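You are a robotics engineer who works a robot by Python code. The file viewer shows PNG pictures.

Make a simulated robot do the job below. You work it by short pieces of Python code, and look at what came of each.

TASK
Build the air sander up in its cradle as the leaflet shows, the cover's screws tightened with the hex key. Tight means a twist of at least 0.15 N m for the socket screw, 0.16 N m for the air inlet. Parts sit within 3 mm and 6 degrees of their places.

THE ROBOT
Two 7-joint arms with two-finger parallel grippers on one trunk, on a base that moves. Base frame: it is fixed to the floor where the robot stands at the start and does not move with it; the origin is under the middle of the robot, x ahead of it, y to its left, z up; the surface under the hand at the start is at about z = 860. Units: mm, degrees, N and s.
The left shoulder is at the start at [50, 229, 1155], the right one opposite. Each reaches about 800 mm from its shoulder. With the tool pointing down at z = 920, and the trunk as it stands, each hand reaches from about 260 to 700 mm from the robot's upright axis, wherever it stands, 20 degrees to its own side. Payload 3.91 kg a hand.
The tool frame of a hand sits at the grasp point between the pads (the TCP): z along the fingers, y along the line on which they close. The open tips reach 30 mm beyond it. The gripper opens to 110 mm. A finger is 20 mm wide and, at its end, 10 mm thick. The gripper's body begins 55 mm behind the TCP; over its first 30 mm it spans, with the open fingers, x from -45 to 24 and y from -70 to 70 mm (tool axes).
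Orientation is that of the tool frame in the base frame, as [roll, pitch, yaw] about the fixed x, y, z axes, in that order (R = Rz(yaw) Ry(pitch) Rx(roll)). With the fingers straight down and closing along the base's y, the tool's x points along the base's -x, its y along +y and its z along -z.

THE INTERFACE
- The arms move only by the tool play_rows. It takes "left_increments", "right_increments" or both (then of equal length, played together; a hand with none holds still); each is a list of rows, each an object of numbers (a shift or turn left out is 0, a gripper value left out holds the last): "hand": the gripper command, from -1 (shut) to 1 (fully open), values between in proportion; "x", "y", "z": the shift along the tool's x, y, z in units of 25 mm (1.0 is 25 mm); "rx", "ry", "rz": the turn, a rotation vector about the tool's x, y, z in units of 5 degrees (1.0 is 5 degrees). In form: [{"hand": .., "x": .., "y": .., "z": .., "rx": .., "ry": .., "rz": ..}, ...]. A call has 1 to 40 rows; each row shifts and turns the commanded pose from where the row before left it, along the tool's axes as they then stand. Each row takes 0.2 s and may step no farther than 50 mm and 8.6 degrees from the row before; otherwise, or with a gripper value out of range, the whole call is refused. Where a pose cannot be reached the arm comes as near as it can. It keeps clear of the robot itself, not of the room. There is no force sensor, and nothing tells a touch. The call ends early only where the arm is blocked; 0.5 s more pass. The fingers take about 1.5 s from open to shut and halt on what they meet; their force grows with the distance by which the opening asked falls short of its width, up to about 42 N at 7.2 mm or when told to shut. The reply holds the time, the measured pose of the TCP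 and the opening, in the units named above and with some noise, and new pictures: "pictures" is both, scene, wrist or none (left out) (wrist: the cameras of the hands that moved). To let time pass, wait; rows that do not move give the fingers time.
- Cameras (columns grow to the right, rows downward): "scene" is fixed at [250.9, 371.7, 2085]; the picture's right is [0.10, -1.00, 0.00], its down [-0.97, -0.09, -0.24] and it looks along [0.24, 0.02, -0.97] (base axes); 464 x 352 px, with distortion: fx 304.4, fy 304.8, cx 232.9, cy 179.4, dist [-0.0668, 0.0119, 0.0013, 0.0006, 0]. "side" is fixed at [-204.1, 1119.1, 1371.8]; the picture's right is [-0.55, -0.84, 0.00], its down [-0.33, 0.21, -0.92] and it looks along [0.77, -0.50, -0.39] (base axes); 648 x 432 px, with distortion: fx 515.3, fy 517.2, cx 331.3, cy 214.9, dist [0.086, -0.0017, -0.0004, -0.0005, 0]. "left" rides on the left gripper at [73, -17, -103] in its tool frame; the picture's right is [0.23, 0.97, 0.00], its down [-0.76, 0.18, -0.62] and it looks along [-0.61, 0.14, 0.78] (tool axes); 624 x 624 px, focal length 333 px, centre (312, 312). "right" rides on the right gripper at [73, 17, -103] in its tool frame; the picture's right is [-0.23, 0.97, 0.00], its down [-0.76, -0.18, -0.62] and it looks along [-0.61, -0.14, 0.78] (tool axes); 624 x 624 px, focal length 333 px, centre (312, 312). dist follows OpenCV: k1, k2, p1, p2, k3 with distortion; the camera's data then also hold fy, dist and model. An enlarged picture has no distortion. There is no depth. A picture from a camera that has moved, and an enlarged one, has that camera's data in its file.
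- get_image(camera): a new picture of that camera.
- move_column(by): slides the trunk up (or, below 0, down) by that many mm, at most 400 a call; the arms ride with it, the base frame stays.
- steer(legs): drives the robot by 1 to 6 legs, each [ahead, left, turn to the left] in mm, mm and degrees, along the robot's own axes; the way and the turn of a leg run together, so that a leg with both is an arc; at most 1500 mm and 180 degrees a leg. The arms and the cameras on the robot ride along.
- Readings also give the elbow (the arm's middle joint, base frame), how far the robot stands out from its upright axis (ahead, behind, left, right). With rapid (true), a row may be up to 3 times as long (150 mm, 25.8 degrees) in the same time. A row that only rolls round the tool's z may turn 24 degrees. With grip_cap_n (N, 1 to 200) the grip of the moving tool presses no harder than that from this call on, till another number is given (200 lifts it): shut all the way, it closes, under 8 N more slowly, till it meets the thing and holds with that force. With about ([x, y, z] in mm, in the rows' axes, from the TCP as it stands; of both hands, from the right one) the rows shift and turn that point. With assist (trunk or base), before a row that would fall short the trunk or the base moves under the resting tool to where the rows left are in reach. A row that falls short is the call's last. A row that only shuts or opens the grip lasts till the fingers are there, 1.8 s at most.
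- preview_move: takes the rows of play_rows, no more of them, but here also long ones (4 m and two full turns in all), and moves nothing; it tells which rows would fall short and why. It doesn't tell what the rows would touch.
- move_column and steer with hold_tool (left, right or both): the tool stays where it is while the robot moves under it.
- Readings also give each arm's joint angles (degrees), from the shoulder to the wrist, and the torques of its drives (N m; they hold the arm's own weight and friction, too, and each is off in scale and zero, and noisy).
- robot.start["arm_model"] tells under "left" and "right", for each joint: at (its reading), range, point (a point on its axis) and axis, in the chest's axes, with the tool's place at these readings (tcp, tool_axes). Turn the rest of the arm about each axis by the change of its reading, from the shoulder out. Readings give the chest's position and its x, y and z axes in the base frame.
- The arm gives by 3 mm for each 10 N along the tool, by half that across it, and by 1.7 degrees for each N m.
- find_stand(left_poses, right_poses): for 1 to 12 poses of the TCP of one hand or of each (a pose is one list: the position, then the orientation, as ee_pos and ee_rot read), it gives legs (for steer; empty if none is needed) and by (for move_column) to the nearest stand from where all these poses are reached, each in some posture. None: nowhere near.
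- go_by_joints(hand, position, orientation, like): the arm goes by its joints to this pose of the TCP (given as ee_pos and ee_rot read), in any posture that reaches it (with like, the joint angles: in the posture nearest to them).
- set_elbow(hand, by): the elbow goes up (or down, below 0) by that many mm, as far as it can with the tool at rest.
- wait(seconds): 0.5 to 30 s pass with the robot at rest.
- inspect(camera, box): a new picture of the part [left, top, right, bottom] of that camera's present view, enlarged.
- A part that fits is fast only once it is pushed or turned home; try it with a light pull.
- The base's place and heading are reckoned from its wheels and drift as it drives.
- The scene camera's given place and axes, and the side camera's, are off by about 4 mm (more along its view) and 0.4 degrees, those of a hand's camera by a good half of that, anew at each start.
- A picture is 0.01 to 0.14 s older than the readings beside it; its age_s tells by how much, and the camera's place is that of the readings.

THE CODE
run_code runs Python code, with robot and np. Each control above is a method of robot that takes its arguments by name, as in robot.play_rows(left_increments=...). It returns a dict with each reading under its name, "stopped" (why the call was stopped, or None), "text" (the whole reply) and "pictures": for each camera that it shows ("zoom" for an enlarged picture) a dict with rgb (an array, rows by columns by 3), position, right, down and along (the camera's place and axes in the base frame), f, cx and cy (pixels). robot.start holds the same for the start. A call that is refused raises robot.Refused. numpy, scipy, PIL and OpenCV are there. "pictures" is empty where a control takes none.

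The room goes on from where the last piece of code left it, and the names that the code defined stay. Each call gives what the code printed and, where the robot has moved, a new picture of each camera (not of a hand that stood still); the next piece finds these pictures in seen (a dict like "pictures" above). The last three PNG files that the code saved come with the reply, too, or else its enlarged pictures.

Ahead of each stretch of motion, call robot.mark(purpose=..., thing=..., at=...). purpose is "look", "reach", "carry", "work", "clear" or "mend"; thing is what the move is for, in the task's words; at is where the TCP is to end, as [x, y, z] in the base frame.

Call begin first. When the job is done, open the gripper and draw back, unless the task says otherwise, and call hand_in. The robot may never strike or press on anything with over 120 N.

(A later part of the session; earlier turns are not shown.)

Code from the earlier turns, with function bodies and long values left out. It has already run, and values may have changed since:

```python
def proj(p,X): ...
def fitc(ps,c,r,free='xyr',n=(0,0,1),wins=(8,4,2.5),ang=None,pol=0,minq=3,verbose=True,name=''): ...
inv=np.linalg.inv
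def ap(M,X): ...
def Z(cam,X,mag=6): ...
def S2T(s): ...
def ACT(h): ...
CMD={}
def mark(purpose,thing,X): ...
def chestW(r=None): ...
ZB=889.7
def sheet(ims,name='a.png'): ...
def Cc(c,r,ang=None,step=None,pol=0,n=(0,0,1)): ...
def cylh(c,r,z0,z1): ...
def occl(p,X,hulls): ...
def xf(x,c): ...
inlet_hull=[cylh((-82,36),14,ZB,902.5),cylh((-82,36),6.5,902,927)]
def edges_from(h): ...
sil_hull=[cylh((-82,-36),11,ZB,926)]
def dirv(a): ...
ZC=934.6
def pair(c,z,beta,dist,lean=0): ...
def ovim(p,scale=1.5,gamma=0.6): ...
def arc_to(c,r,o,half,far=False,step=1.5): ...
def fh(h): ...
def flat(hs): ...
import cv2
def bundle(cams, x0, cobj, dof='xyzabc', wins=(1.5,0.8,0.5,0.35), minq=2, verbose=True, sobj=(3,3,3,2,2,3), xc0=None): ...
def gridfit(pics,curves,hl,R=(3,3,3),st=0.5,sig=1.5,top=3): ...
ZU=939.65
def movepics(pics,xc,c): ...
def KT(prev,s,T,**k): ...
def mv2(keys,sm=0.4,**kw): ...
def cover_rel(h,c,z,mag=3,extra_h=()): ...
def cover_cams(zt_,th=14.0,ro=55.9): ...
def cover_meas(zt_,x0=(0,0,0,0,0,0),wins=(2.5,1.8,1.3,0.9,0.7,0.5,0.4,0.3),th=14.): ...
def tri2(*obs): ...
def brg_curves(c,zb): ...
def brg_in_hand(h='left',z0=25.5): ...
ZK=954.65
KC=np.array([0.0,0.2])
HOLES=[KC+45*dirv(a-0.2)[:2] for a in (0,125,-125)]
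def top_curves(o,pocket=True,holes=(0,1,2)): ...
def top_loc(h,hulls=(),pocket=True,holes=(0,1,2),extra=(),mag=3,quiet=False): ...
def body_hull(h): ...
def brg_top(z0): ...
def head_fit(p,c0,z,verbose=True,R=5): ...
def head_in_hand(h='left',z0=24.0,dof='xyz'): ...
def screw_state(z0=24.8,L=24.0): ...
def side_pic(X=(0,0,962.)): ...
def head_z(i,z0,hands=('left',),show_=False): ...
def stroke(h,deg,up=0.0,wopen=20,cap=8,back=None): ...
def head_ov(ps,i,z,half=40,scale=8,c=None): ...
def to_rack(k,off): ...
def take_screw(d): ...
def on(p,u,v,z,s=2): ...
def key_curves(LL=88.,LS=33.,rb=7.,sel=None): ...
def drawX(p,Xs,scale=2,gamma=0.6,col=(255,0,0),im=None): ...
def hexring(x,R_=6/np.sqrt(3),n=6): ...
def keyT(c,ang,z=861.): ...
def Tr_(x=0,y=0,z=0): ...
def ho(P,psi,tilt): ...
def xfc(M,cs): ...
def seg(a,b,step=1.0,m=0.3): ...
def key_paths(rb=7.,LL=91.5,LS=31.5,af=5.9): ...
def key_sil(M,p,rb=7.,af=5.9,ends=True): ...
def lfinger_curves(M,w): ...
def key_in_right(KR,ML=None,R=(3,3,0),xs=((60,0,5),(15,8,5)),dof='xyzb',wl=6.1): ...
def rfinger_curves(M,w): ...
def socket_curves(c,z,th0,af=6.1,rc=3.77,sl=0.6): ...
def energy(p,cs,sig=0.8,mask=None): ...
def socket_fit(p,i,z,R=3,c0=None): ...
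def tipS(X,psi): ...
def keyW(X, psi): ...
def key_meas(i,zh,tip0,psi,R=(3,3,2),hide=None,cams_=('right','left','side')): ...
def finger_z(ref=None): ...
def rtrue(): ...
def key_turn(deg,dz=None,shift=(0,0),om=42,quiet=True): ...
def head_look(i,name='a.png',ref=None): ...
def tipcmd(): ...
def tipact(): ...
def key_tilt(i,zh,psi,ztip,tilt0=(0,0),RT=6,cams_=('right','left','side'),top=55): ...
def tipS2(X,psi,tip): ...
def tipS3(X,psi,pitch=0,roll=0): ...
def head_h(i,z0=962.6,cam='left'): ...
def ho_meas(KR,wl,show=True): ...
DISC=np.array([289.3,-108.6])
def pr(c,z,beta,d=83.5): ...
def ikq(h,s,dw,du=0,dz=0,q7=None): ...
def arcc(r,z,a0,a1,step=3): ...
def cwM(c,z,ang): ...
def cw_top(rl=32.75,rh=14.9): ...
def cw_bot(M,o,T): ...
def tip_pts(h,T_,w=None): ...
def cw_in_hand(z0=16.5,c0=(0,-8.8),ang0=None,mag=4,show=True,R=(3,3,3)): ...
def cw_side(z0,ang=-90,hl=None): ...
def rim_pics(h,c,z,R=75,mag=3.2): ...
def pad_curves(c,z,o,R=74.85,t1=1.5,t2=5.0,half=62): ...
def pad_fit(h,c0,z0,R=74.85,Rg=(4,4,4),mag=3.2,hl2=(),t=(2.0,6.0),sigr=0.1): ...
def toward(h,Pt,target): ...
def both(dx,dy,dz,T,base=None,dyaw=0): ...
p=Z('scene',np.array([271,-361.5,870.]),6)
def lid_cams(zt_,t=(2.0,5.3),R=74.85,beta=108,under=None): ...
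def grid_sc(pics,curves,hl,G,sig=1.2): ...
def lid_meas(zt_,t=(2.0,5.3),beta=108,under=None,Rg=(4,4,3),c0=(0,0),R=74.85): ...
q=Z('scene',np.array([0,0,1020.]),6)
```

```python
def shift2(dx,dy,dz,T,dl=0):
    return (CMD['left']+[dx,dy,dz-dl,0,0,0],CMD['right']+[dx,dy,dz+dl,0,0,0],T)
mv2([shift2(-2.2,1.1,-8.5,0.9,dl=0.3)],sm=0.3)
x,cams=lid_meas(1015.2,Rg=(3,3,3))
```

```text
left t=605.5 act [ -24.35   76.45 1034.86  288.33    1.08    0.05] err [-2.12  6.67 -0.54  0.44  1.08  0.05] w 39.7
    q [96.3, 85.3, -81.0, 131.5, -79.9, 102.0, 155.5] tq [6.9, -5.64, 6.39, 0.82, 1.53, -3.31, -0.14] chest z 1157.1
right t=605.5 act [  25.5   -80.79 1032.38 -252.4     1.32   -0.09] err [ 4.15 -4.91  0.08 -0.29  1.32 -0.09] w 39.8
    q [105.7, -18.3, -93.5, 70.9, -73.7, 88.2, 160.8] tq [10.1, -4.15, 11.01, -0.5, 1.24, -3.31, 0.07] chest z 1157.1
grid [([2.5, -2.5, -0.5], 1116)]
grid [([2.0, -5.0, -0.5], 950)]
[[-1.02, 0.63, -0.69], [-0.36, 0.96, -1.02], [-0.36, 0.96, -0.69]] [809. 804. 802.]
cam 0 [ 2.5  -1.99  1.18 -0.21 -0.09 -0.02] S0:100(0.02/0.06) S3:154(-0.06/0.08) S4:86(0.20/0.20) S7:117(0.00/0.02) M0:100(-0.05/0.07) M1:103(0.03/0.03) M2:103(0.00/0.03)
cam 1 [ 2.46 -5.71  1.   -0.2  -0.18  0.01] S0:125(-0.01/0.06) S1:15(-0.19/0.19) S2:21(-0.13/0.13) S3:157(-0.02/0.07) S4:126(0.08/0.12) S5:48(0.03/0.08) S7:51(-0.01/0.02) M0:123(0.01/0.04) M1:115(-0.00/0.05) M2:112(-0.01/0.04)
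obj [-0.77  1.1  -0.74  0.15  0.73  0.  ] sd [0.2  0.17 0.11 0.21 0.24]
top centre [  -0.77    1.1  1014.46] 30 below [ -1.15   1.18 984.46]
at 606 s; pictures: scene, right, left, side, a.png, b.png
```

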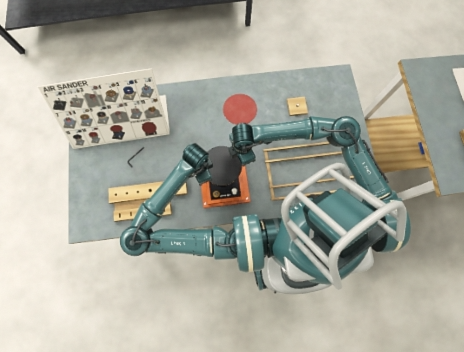

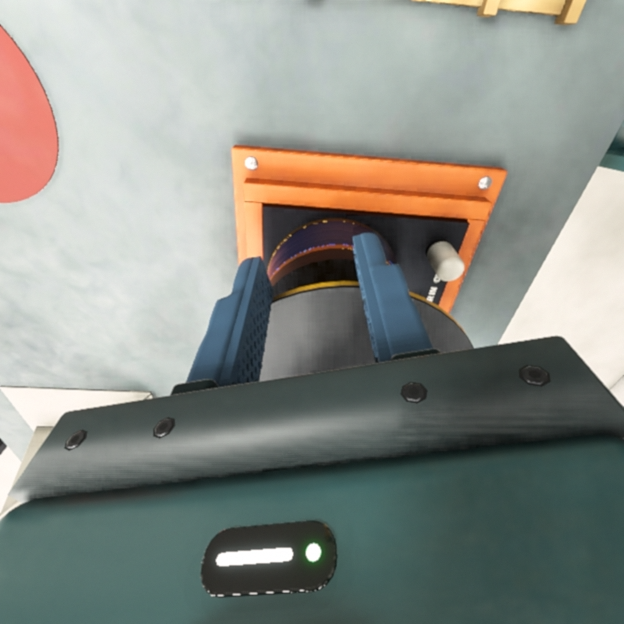

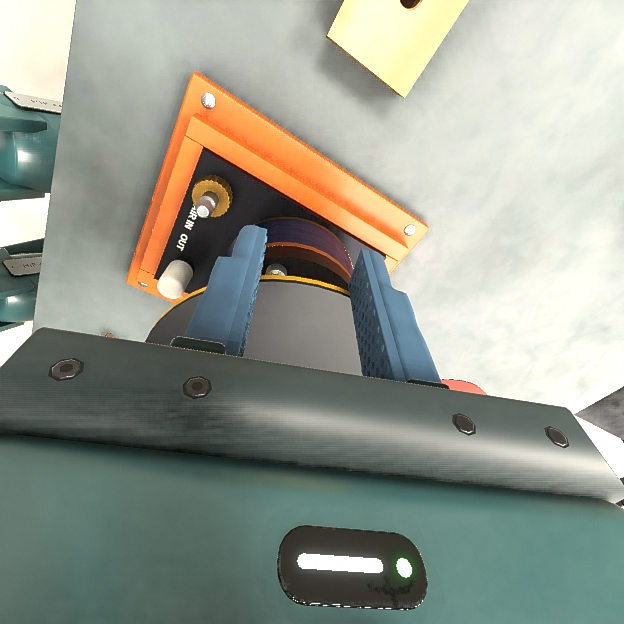

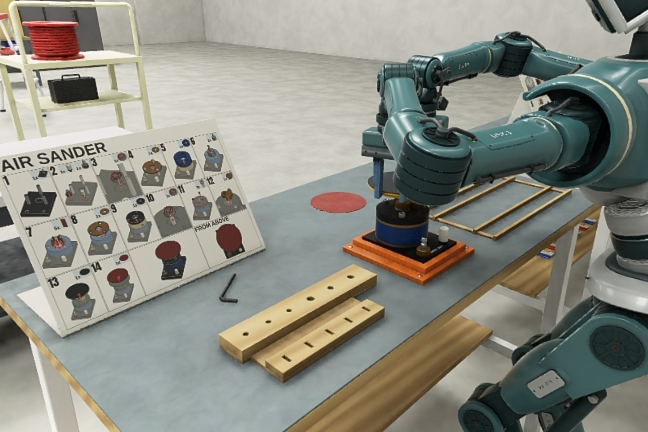

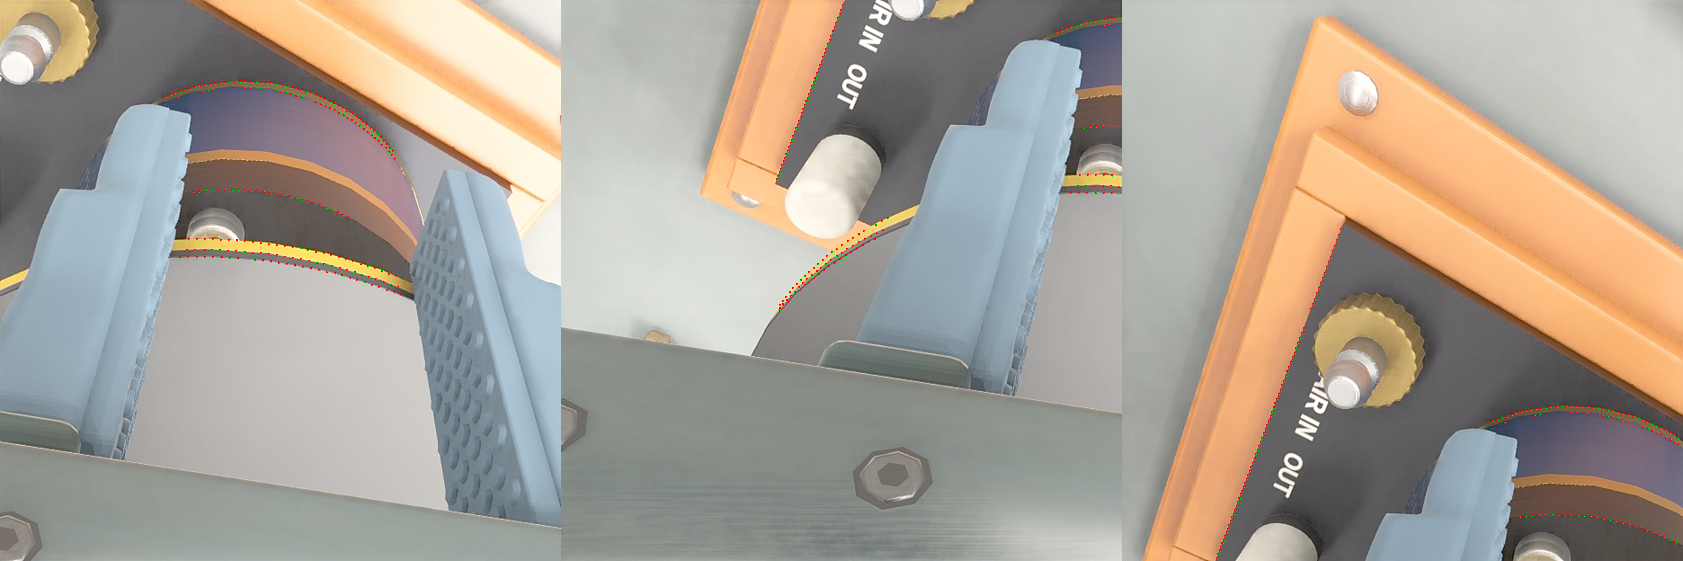

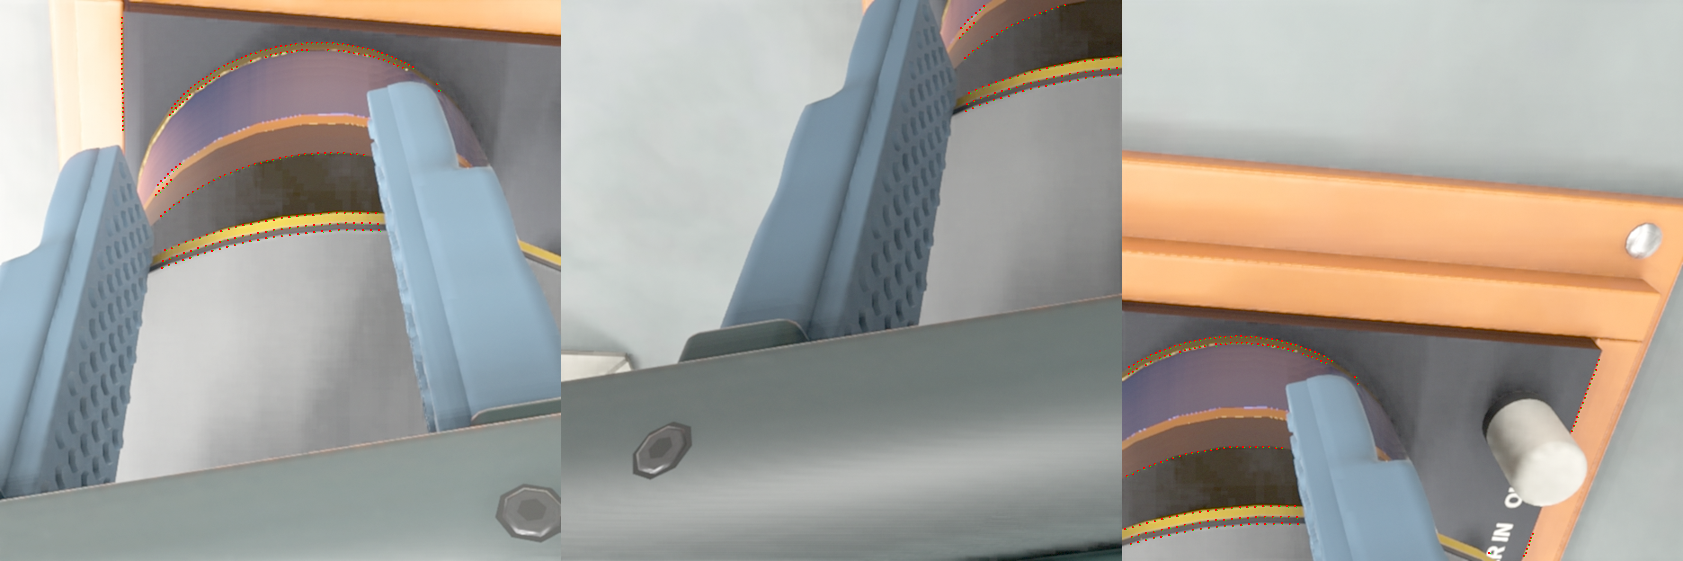

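```python
e0={h:ACT(h)[2]-CMD[h][2] for h in ('left','right')}
k1=shift2(0.8,-0.9,-2,0.4); k2=shift2(0.8,-0.9,-8,0.8)
mv2([k1,k2],sm=0.2)
x,cams=lid_meas(1007,Rg=(2,2,4))
```

```text
left t=607.1 act [ -24.27   75.12 1027.43  288.26    0.89    0.15] err [-2.84  6.24  0.03  0.37  0.89  0.15] w 40.0
    q [95.1, 85.4, -81.6, 131.7, -81.1, 100.5, 155.3] tq [6.45, -4.22, 6.55, 1.08, 1.4, -2.63, -0.2] chest z 1157.1
right t=607.1 act [  26.17  -81.64 1025.1  -252.45    1.24   -0.19] err [ 4.03 -4.87  0.8  -0.35  1.24 -0.19] w 39.8
    q [105.0, -18.1, -94.2, 71.2, -74.2, 87.4, 160.8] tq [10.01, -4.07, 10.51, -0.94, 1.29, -3.05, 0.0] chest z 1157.1
grid [([1.0, -2.5, 1.0], 1128)]
grid [([1.5, -5.0, 0.5], 886)]
[[0.64, -0.02, -0.37], [0.97, -0.02, -0.37], [0.97, -0.02, -0.04]] [803. 800. 798.]
cam 0 [ 0.98 -2.25  1.84 -0.22 -0.09 -0.06] S0:69(0.02/0.05) S3:147(-0.09/0.09) S4:88(0.20/0.20) S7:120(0.00/0.01) M0:101(-0.05/0.06) M1:103(0.03/0.04) M2:101(-0.00/0.03)
cam 1 [ 1.65 -5.12  0.69 -0.19 -0.16  0.01] S0:126(-0.01/0.06) S1:9(-0.19/0.19) S2:11(-0.17/0.17) S3:148(-0.03/0.06) S4:125(0.10/0.14) S5:42(0.02/0.07) S7:48(-0.01/0.02) M0:112(-0.00/0.04) M1:114(-0.01/0.04) M2:109(0.01/0.03)
obj [ 0.8  -0.01 -0.2  -0.1   0.56  0.  ] sd [0.2  0.17 0.11 0.21 0.23]
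top centre [   0.8    -0.01 1006.8 ] 30 below [  0.5   -0.06 976.8 ]
at 607 s; pictures: scene, right, left, side, a.png, b.png
```

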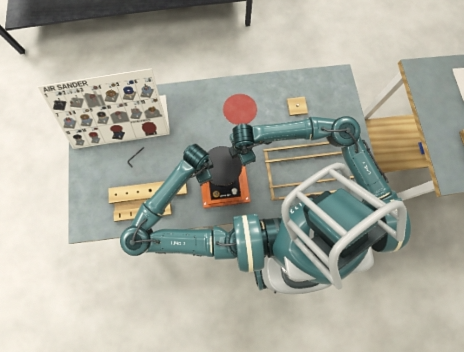

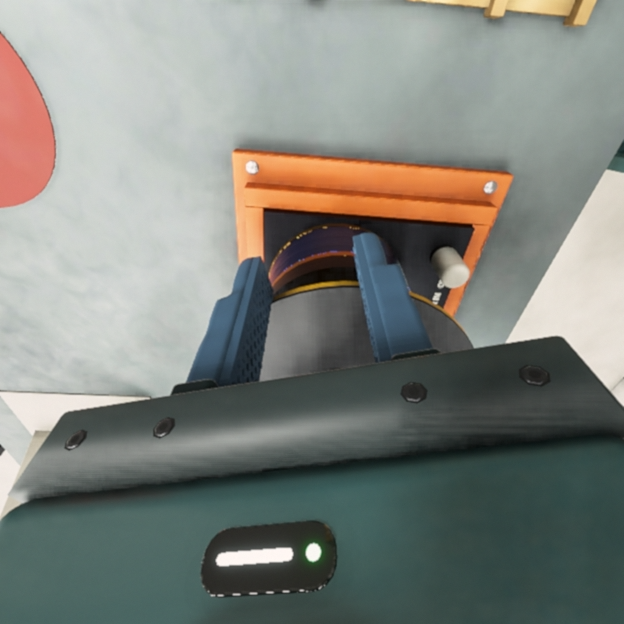

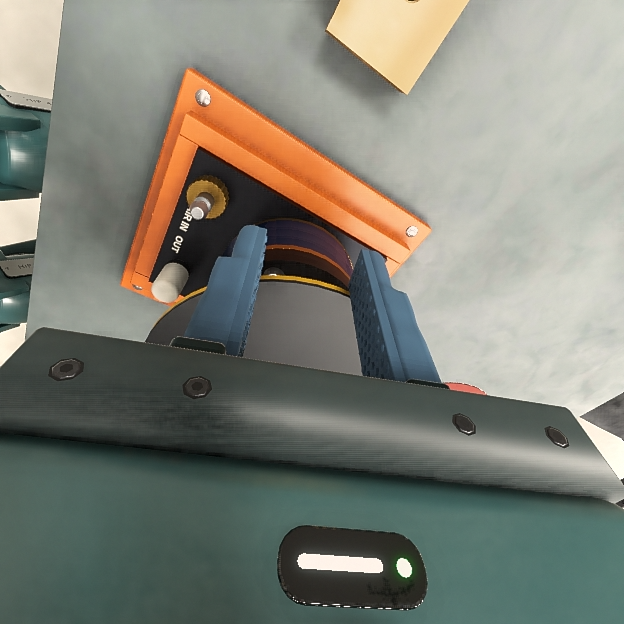

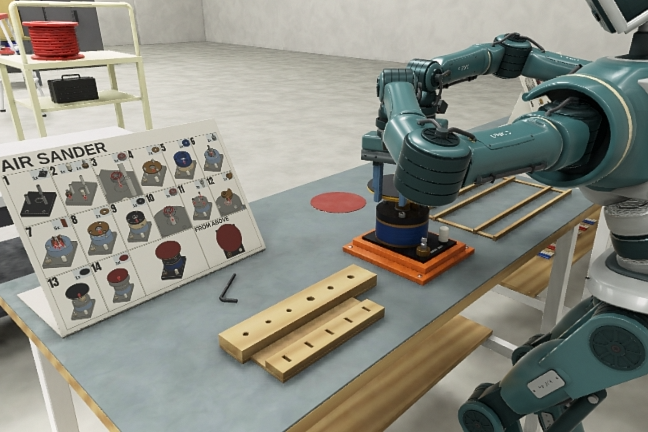

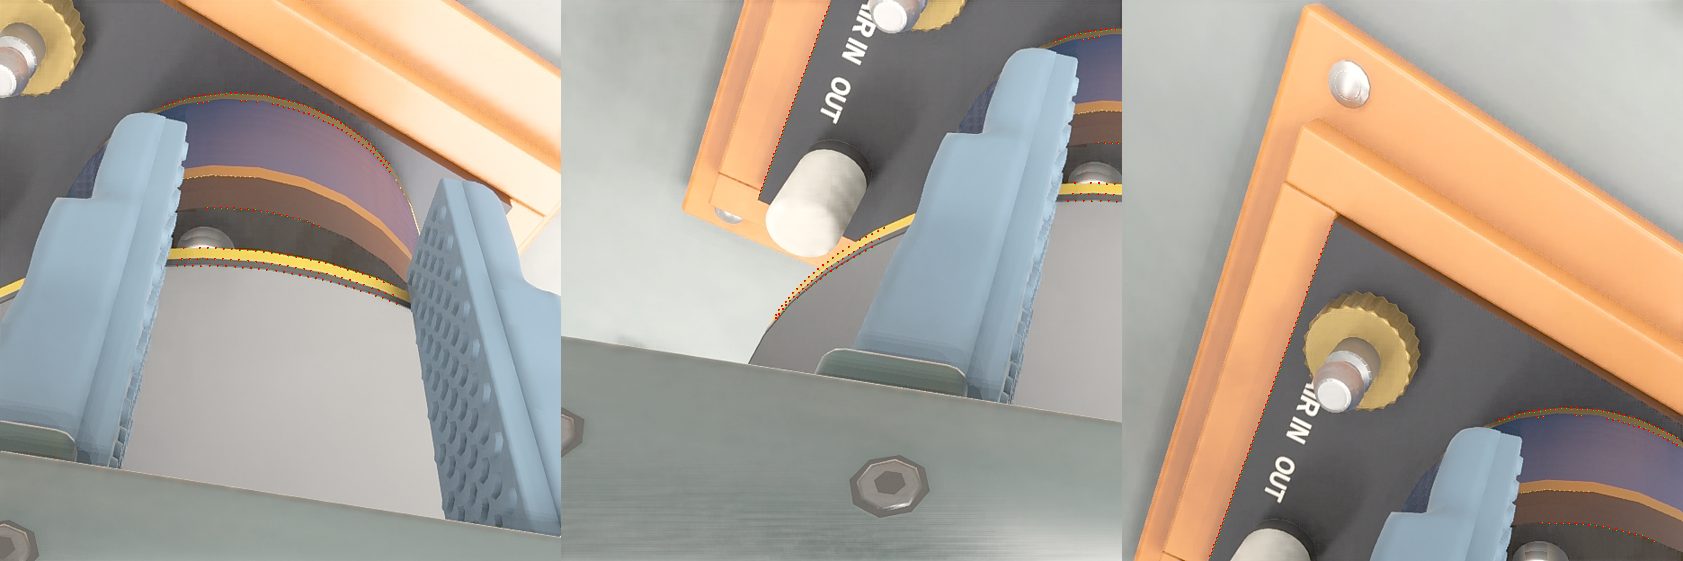

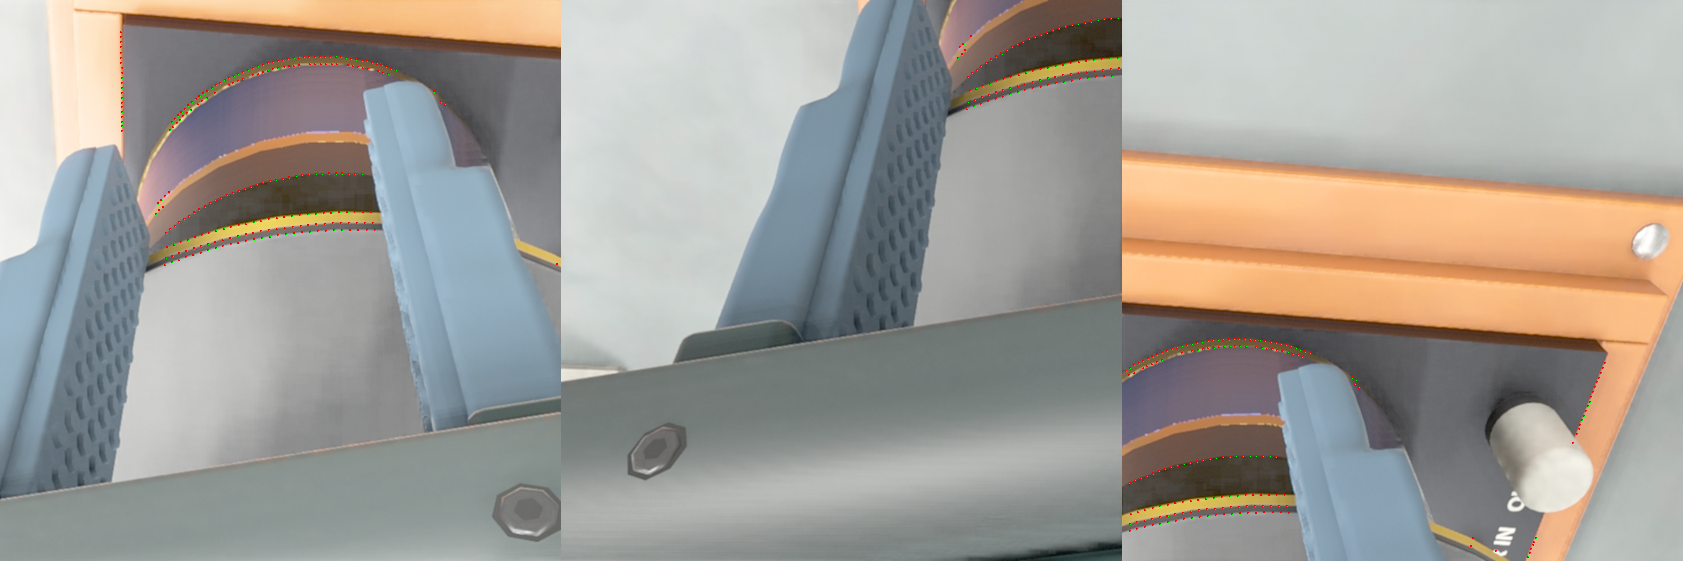

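```python
mv2([shift2(-0.3,0,-9.5,1.0)],sm=0.3)
x,cams=lid_meas(998.5,Rg=(2,2,4))
```

```text
left t=608.6 act [ -23.67   74.2  1019.21  288.17    0.96    0.38] err [-1.94  5.32  1.31  0.27  0.96  0.38] w 40.0
    q [94.1, 85.7, -82.2, 132.1, -82.5, 99.3, 155.2] tq [3.96, -5.46, 4.26, 0.39, 1.06, -3.13, -0.13] chest z 1157.7
right t=608.6 act [  25.67  -80.58 1020.53 -252.51    1.19   -0.42] err [ 3.83 -3.81  5.73 -0.4   1.19 -0.42] w 39.8
    q [104.5, -18.0, -94.8, 71.7, -74.7, 86.6, 161.1] tq [8.28, -4.96, 8.82, -0.07, 1.41, -3.11, -0.14] chest z 1157.7
grid [([1.0, -2.5, 0.5], 905)]
grid [([1.5, -4.0, 2.5], 817)]
[[0.97, 0.31, 1.94], [0.64, -0.02, 2.27], [0.97, -0.02, 1.94]] [852. 848. 847.]
cam 0 [ 1.23 -2.84  0.2  -0.03 -0.05 -0.14] S3:133(-0.04/0.07) S4:71(0.19/0.19) S7:121(0.00/0.02) M0:102(-0.03/0.06) M1:102(0.03/0.04) M2:109(-0.01/0.04)
cam 1 [ 1.24 -3.61  1.64 -0.21 -0.11  0.  ] S0:108(-0.02/0.06) S2:7(-0.15/0.15) S3:147(-0.02/0.07) S4:111(0.08/0.13) S5:38(0.02/0.05) S7:43(-0.00/0.03) M0:128(-0.03/0.04) M1:136(-0.01/0.03) M2:141(0.02/0.03)
obj [ 1.    0.14  2.04 -0.01 -0.06  0.  ] sd [0.2  0.18 0.27 0.2  0.21]
top centre [   1.      0.14 1000.54] 30 below [  1.03   0.13 970.54]
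at 609 s; pictures: scene, right, left, side, a.png, b.png
```

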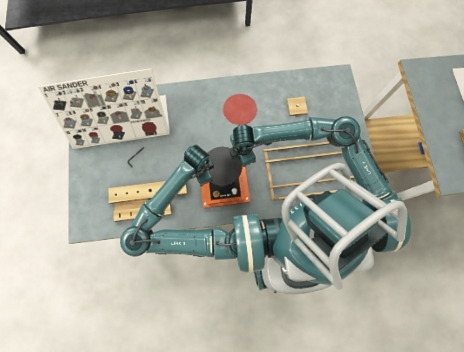

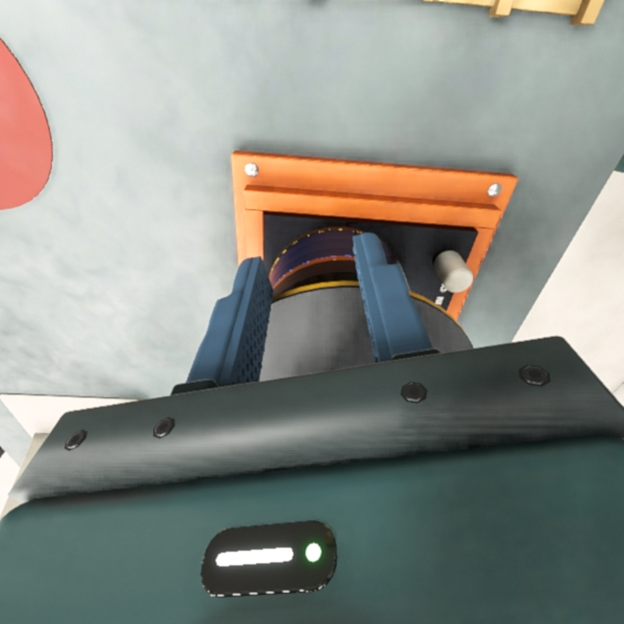

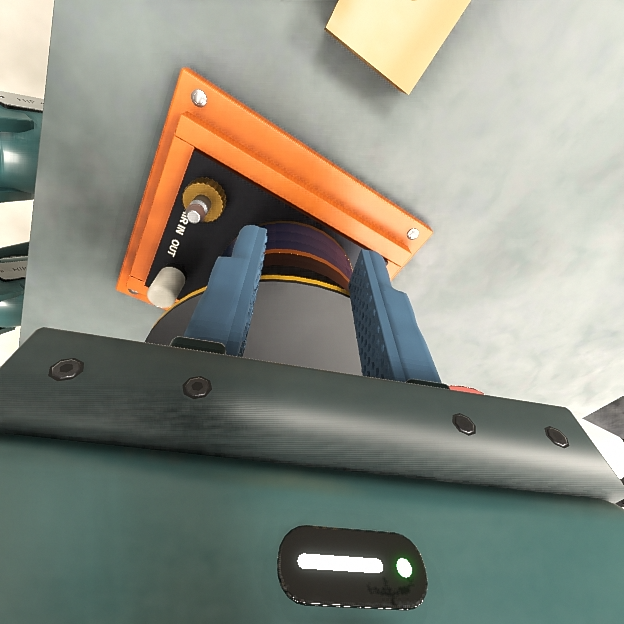

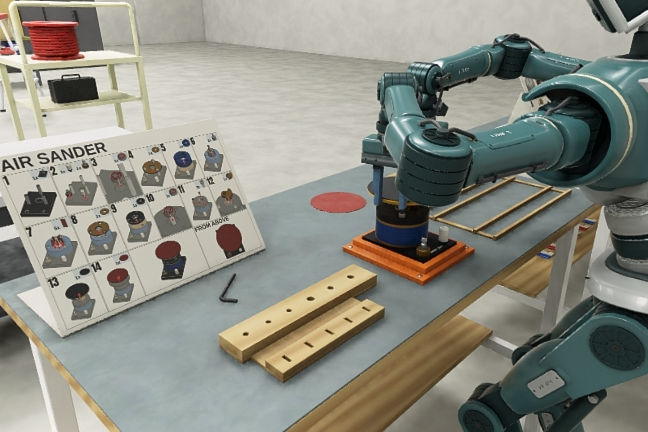

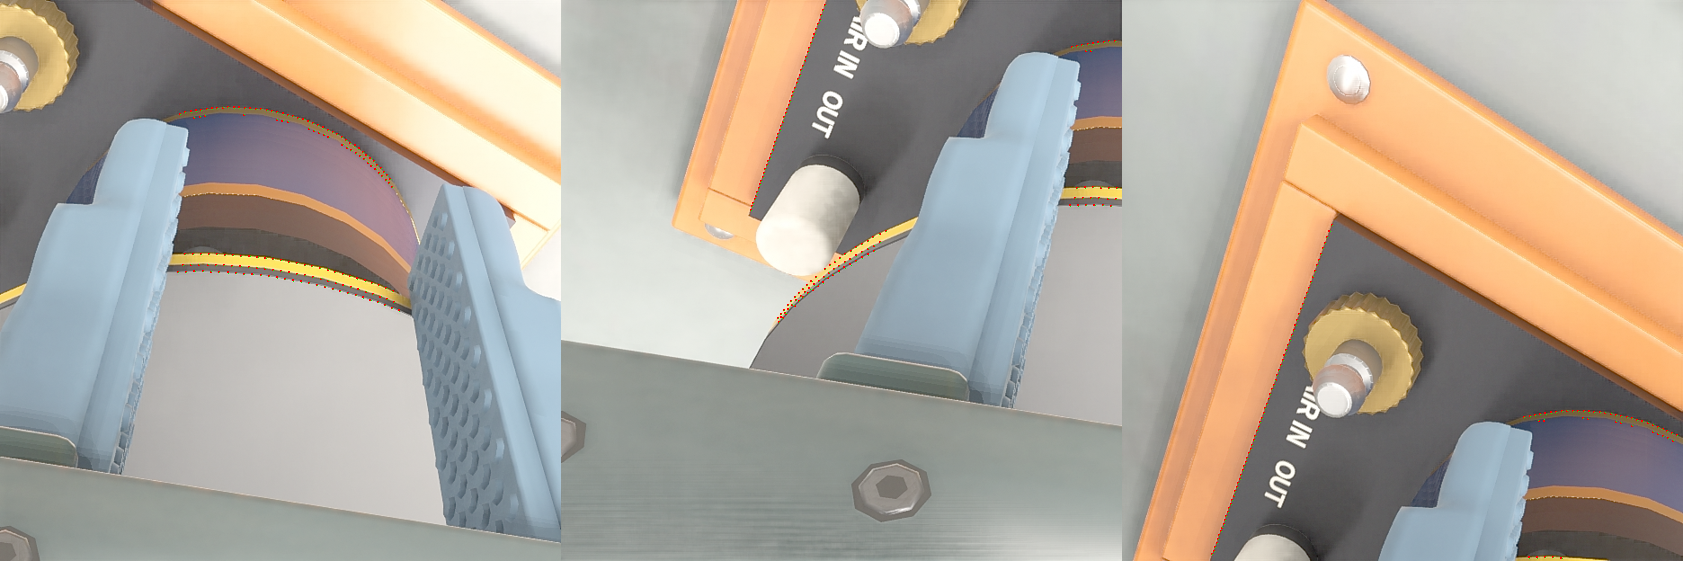

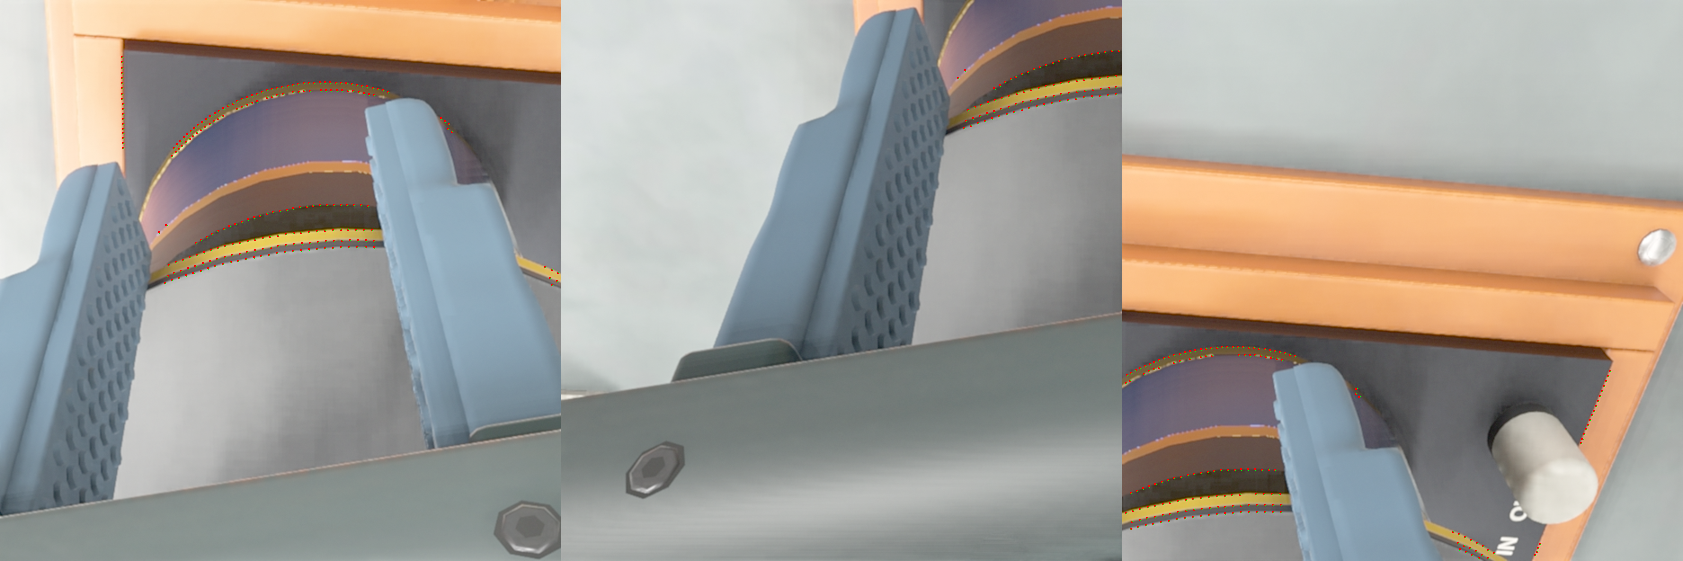

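```python
Cw0=chestW()
DB=77
aD,bD=pair(DISC,888,DB,89); aD[3]+=360
cD=DISC-58*dirv(DB)[:2]; aE,bE=pair(cD,888,DB,82); aE[3]+=360
for nm,h,s_ in (('L start','left',aD),('L end','left',aE),('R','right',bE),('R hi','right',bE+[0,0,60,0,0,0]),('L press','left',np.array([0,0,1030,270,0,0]))):
    q,e_,el=ikq(h,s_,0); print(nm,s_.round(0),q.round(0),round(e_,1))
e=dirv(108)[:2]
aO=CMD['left']+[*(14*e),3,0,0,0]; bO=CMD['right']+[*(-14*e),4,0,0,0]
mark('clear','pad',aO)
mv2([(aO,bO,0.8)],sm=0.3,quiet=True)
sPr=np.array([3,-4,1046,275,0,0.]); bW=bE+[-20,-10,120,8,0,0]
mark('reach','pad',[0,0,1030])
mv2([(aO+[0,0,32,-2,0,0],bO+[10,-15,25,0,0,0],0.7),(np.array([-15,55,1052,282,0,0.]),np.array([120,-170,1040,-264,0,0.]),0.8,dict(wl=20)),(sPr,bW,1.1,dict(wl=6))],sm=0.4)
PL,pl,_=pad_fit('left',(0,0),1001,t=(2,5.3),mag=2.2,Rg=(5,5,3)); q=Z('scene',np.array([0,0,1000.]),6); pS=side_pic((0,0,985.))
sheet([ovim(pl[0],1,0.7),ovim(pS,1.4,0.6)],'a.png')
```

```text
L start [309. -22. 888. 257.   0.   0.] [ 83.  17. -93.  33. -89.  82.  93.] 0.0
L end [295. -85. 888. 257.   0.   0.] [ 83.  15. -94.  42. -90.  82. 104.] 0.0
R [ 258. -245.  888. -283.    0.    0.] [ 83.  -9. -95.  31. -90.  82. 143.] 0.0
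R hi [ 258. -245.  948. -283.    0.    0.] [ 89.  -7. -94.  35. -88.  87. 145.] 0.0
L press [   0    0 1030  270    0    0] [ 98.  70. -85. 131. -80.  98. 152.] 0.0
left t=613.9 act [   0.28   -0.46 1043.48  274.99    0.18    0.04] err [-2.72  3.54 -2.52 -0.01  0.18  0.04] w 8.9
    q [101.1, 68.8, -84.3, 129.4, -76.7, 99.8, 156.9] tq [7.51, -0.83, 5.59, -1.19, 0.04, -0.01, -0.11] chest z 1153.9
right t=613.9 act [ 238.31 -254.67 1010.64 -274.71    0.05   -0.03] err [ 0.5   0.34  2.64  0.29  0.05 -0.03] w 39.7
    q [99.5, -1.4, -99.7, 47.5, -76.5, 89.1, 142.7] tq [15.22, 0.73, 5.09, -1.15, -0.02, -0.01, 0.08] chest z 1153.9
grid [([0.5, -1.5, -1.0], 1857)]
cam 0 [ 0.68 -1.54 -1.21  0.05  0.08  0.  ] S0:495(-0.01/0.04) S1:130(0.04/0.08) S2:97(0.04/0.08)
left [  0.68  -1.54 999.79] in tool [-1.25  0.28 43.69]
at 614 s; pictures: scene, right, left, side, a.png
```

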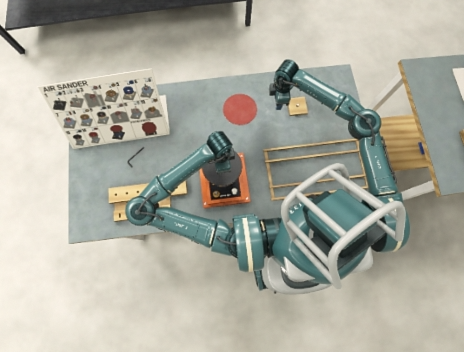

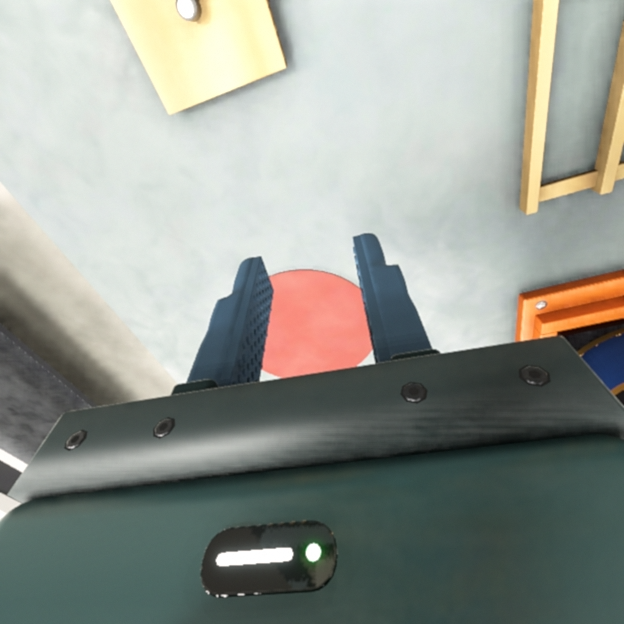

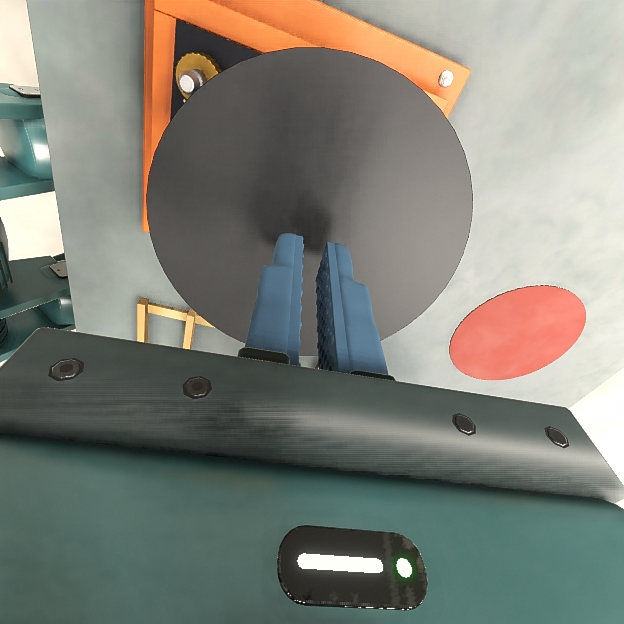

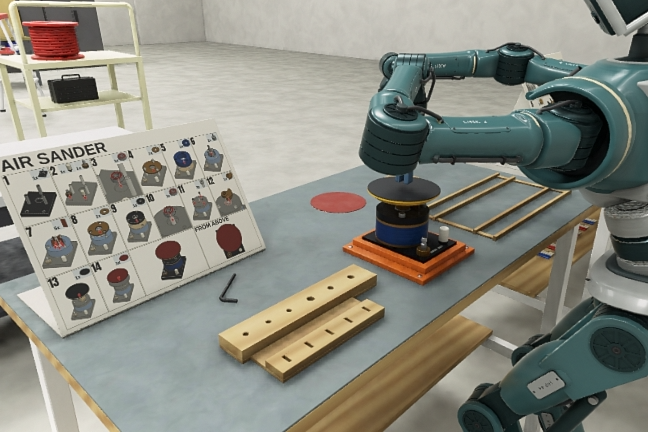

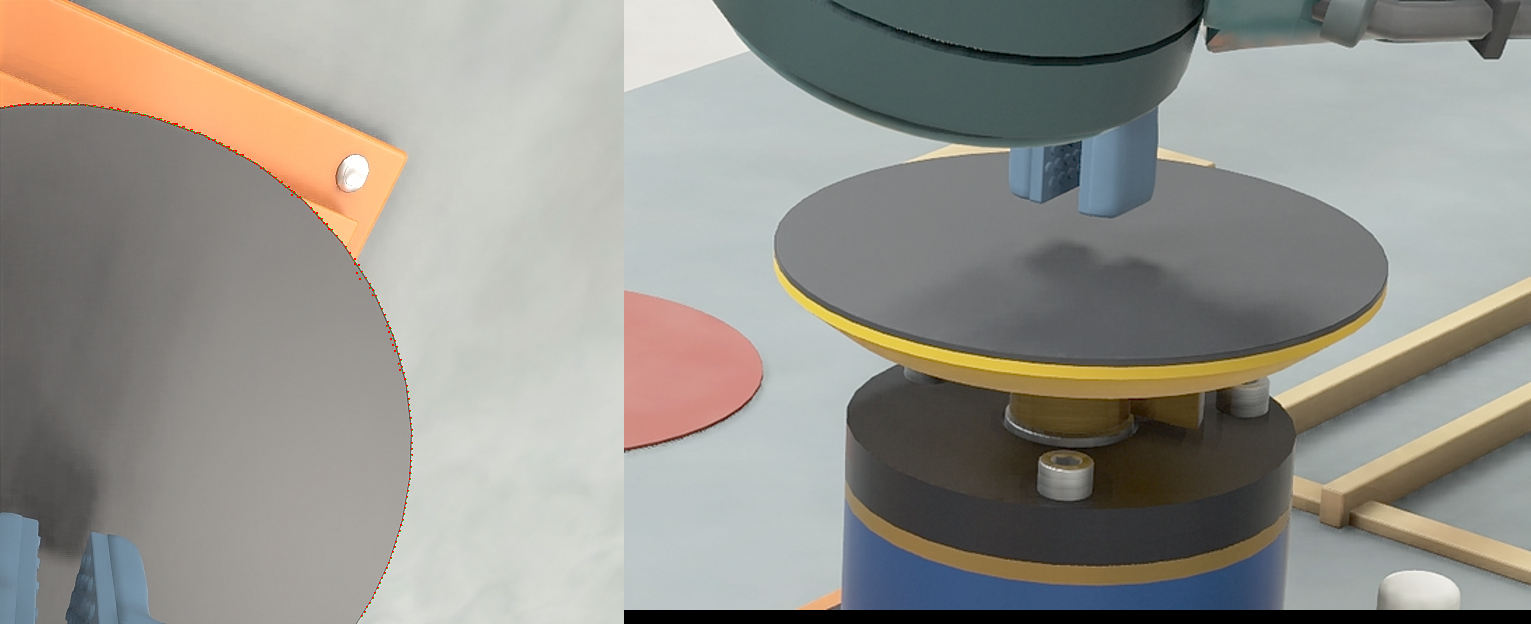

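```python
def side_h(z0,t=(2,5.3),R=74.85):
    p=side_pic((0,0,z0-12)); c=np.array([0,0,z0]); o=p['position']
    cs=[Cc((0,0,z0),R,ang=np.arange(10,240,1.))]+[arc_to((0,0,z0-tt),R,o,80,step=1) for tt in t]
    hl=flat(fh('left')+fh('right'))
    g=gridfit([p],cs,hl,R=(0,0,3),st=0.2,top=1,sig=1.0)
    cm=dict(pics=[p],static=cs,moving=[],hs=hl,hm=[],sig=(0.3,0.3,3,1,1,0.01),c=c)
    x,obs=bundle([cm],np.zeros(6),c,dof='',wins=(0.7,0.5,0.35),xc0=[np.r_[g,0,0,0]],minq=1.2)
    print('side: top',(c+x[:3]).round(2)); return p
p0=side_h(1000.)
mark('work','pad',[0,0,1029])
s0=CMD['left'].copy(); s1=toward('left',(-1.25,0.28,43.7),(0,0,30))
mv2([(s1+[0,0,2,0,0,0],None,0.6),(s1-[0,0,9,0,0,0],None,1.1,dict(hold=0.2))],sm=0.3)
p1=side_h(1000.)
sheet([ovim(p0,1.4,0.6),ovim(p1,1.4,0.6)],'a.png')
```

```text
grid [([0.0, 0.0, 0.6000000000000032], 1169)]
cam 0 [ 0.56  0.53  0.58 -0.11  0.03  0.  ] S0:216(0.05/0.08) S1:160(0.04/0.04) S2:152(-0.17/0.17)
side: top [   0.56    0.53 1000.58]
left t=616.1 act [   1.83   -2.1  1031.5   274.95    0.17    0.39] err [-1.56  3.13  8.2  -0.05  0.17  0.39] w 8.1
    q [99.1, 68.9, -85.1, 130.1, -79.2, 98.0, 157.1] tq [1.16, -1.42, 0.23, -0.06, -0.14, -0.67, -0.1] chest z 1154.3
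grid [([0.0, 0.0, 0.6000000000000032], 1170)]
cam 0 [ 0.55  0.52  0.57 -0.09  0.03  0.  ] S0:216(0.04/0.08) S1:160(0.04/0.04) S2:152(-0.17/0.17)
side: top [   0.55    0.52 1000.57]
at 616 s; pictures: scene, left, side, a.png
```

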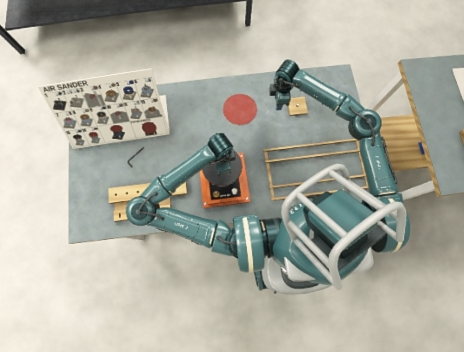

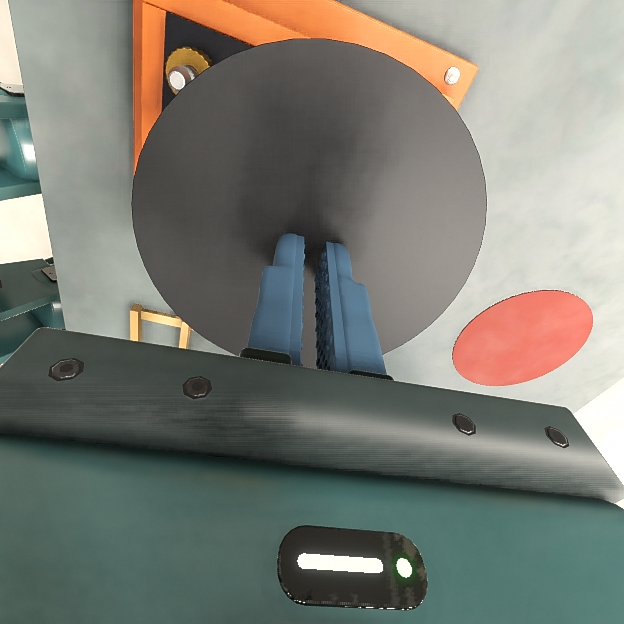

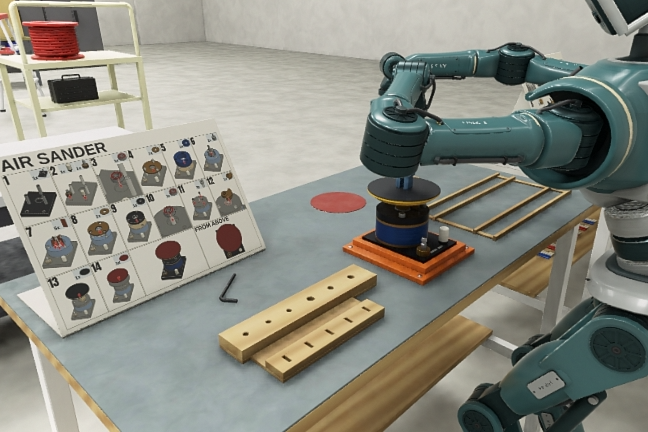

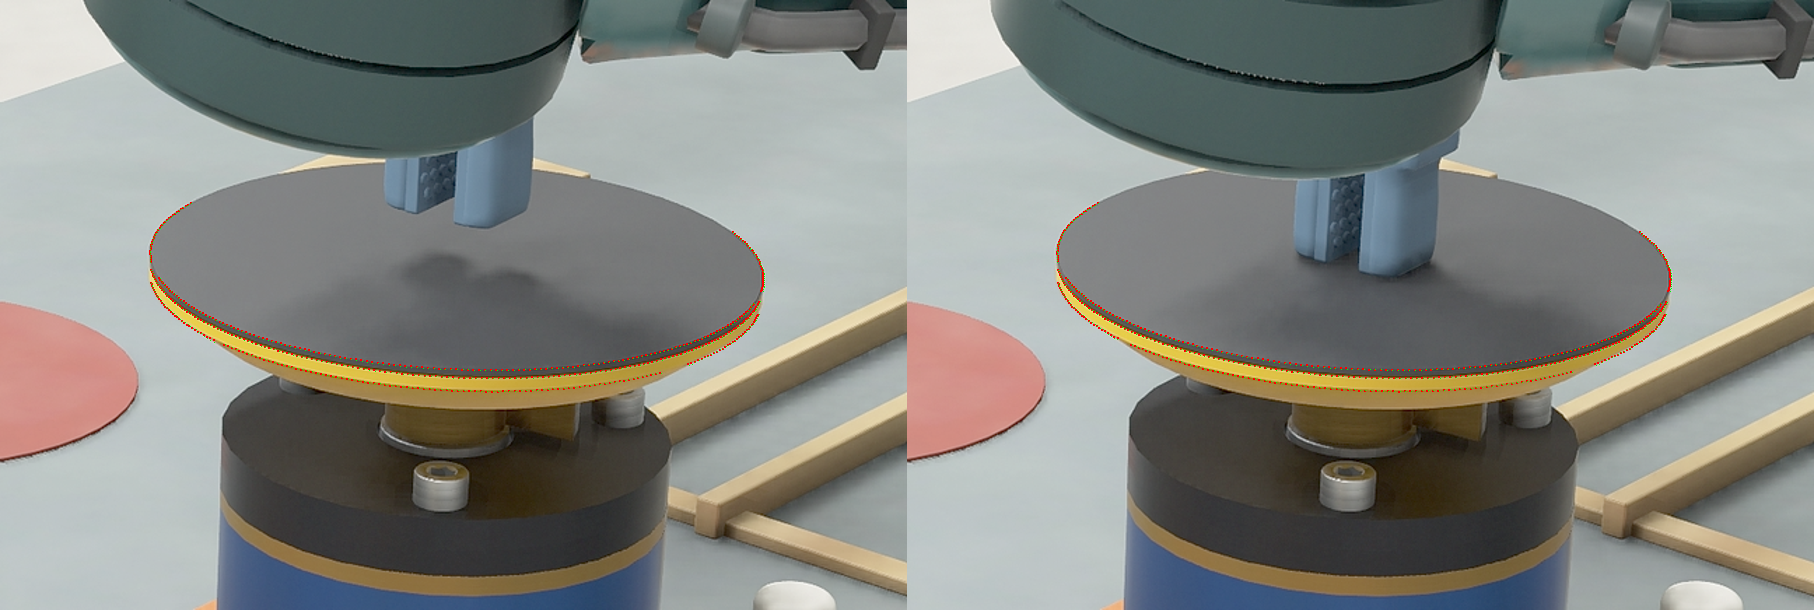

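```python
aD,bD=pair(DISC,912,DB,92,lean=-0.7); aD[3]+=360
aE,bE=pair(cD,912,DB,84,lean=-0.7); aE[3]+=360; print(aD,bE)
mark('clear','pad',CMD['left']+[0,0,35,0,0,0])
sU=CMD['left']+[0,0,38,0,0,0]
mv2([(sU,None,0.7)],sm=0.3,quiet=True)
mark('reach','sanding disc',aD)
mv2([(np.array([170,-12,1040,266,0,0.]),None,1.0,dict(w=32)),(aD+[-8,0,45,0,0,0],bE+[-4,-2,45,2,0,0],1.1,dict(w=32)),(aD,bE,0.7,dict(w=32))],sm=0.5)
def disc_fit(h,c0,z0,R=74.85,Rg=(4,4,3),mag=3,th=1.0,sigz=8,sigr=0.1):
    c0=np.array(c0[:2],float); c=np.array([*c0,z0])
    if h in('side','scene'):
        pics=[side_pic((*c0,z0)) if h=='side' else Z('scene',c,6)]; hl=flat(fh('left')+fh('right')+[body_hull('left'),body_hull('right')])
    else:
        pics=rim_pics(h,c0,z0,mag=mag); hl=flat(fh(h)+[body_hull(h)]+fh('left' if h=='right' else 'right'))
    cs=[Cc((*c0,z0),R,step=1),arc_to((*c0,z0-th),R,pics[0]['position'],55,step=1)]
    if h=='scene': cs=cs[:1]
    g=gridfit(pics,cs,hl,R=Rg,st=0.5,top=1,sig=1.2)
    cm=dict(pics=pics,static=cs,moving=[],hs=hl,hm=[],sig=(8,8,sigz,sigr,sigr,0.01),c=c)
    x,obs=bundle([cm],np.zeros(6),c,dof='',wins=(0.5,0.35,0.25),xc0=[np.r_[g,0,0,0]],minq=1.2)
    P=c+x[:3]
    if h in('left','right'): print(h,P.round(2),'in tool',ap(inv(S2T(ACT(h))),P[None])[0].round(2))
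    else: print(h,P.round(2))
    return P,pics,x
DL,pl,_=disc_fit('left',DISC,859.); DR,pr_,_=disc_fit('right',DISC,859.)
z=Z('left',np.array([*(DL[:2]+75*dirv(DB)[:2]),859.]),6)
sheet([ovim(pl[0],1,0.8),ovim(pr_[0],1,0.8),ovim(z,1,0.8)],'a.png')
```

```text
[309.995 -18.958 912.    257.      0.7     0.   ] [ 257.357 -246.961  912.    -283.       0.7      0.   ]
left t=621.2 act [306.63 -14.48 910.81 256.96   0.99  -0.15] err [-3.37  4.48 -1.19 -0.04  0.29 -0.15] w 32.0
    q [83.8, 18.7, -88.7, 35.3, -93.8, 85.0, 93.9] tq [17.24, 0.07, 3.82, 0.17, -0.03, -0.02, -0.1] chest z 1161.2
right t=621.2 act [ 258.09 -244.9   915.82 -282.54    0.68    0.07] err [ 0.73  2.06  3.82  0.46 -0.02  0.07] w 32.1
    q [88.1, -9.9, -103.7, 30.6, -79.7, 82.2, 142.6] tq [15.46, -0.63, 3.79, -1.38, -0.03, 0.1, -0.01] chest z 1161.2
grid [([0.0, -2.0, 0.5], 561)]
cam 0 [ 0.31 -2.14  0.6   0.   -0.   -0.  ] S0:120(-0.03/0.05) S1:93(0.02/0.05)
left [ 289.61 -110.74  859.6 ] in tool [-98.49   5.27  49.5 ]
grid [([1.5, -3.5, 0.0], 683)]
cam 0 [ 0.91 -5.03  2.25 -0.    0.    0.  ] S0:136(-0.02/0.04) S1:135(0.02/0.04)
right [ 290.21 -113.63  861.25] in tool [-135.76   -2.91   52.95]
at 621 s; pictures: scene, right, left, side, a.png
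```

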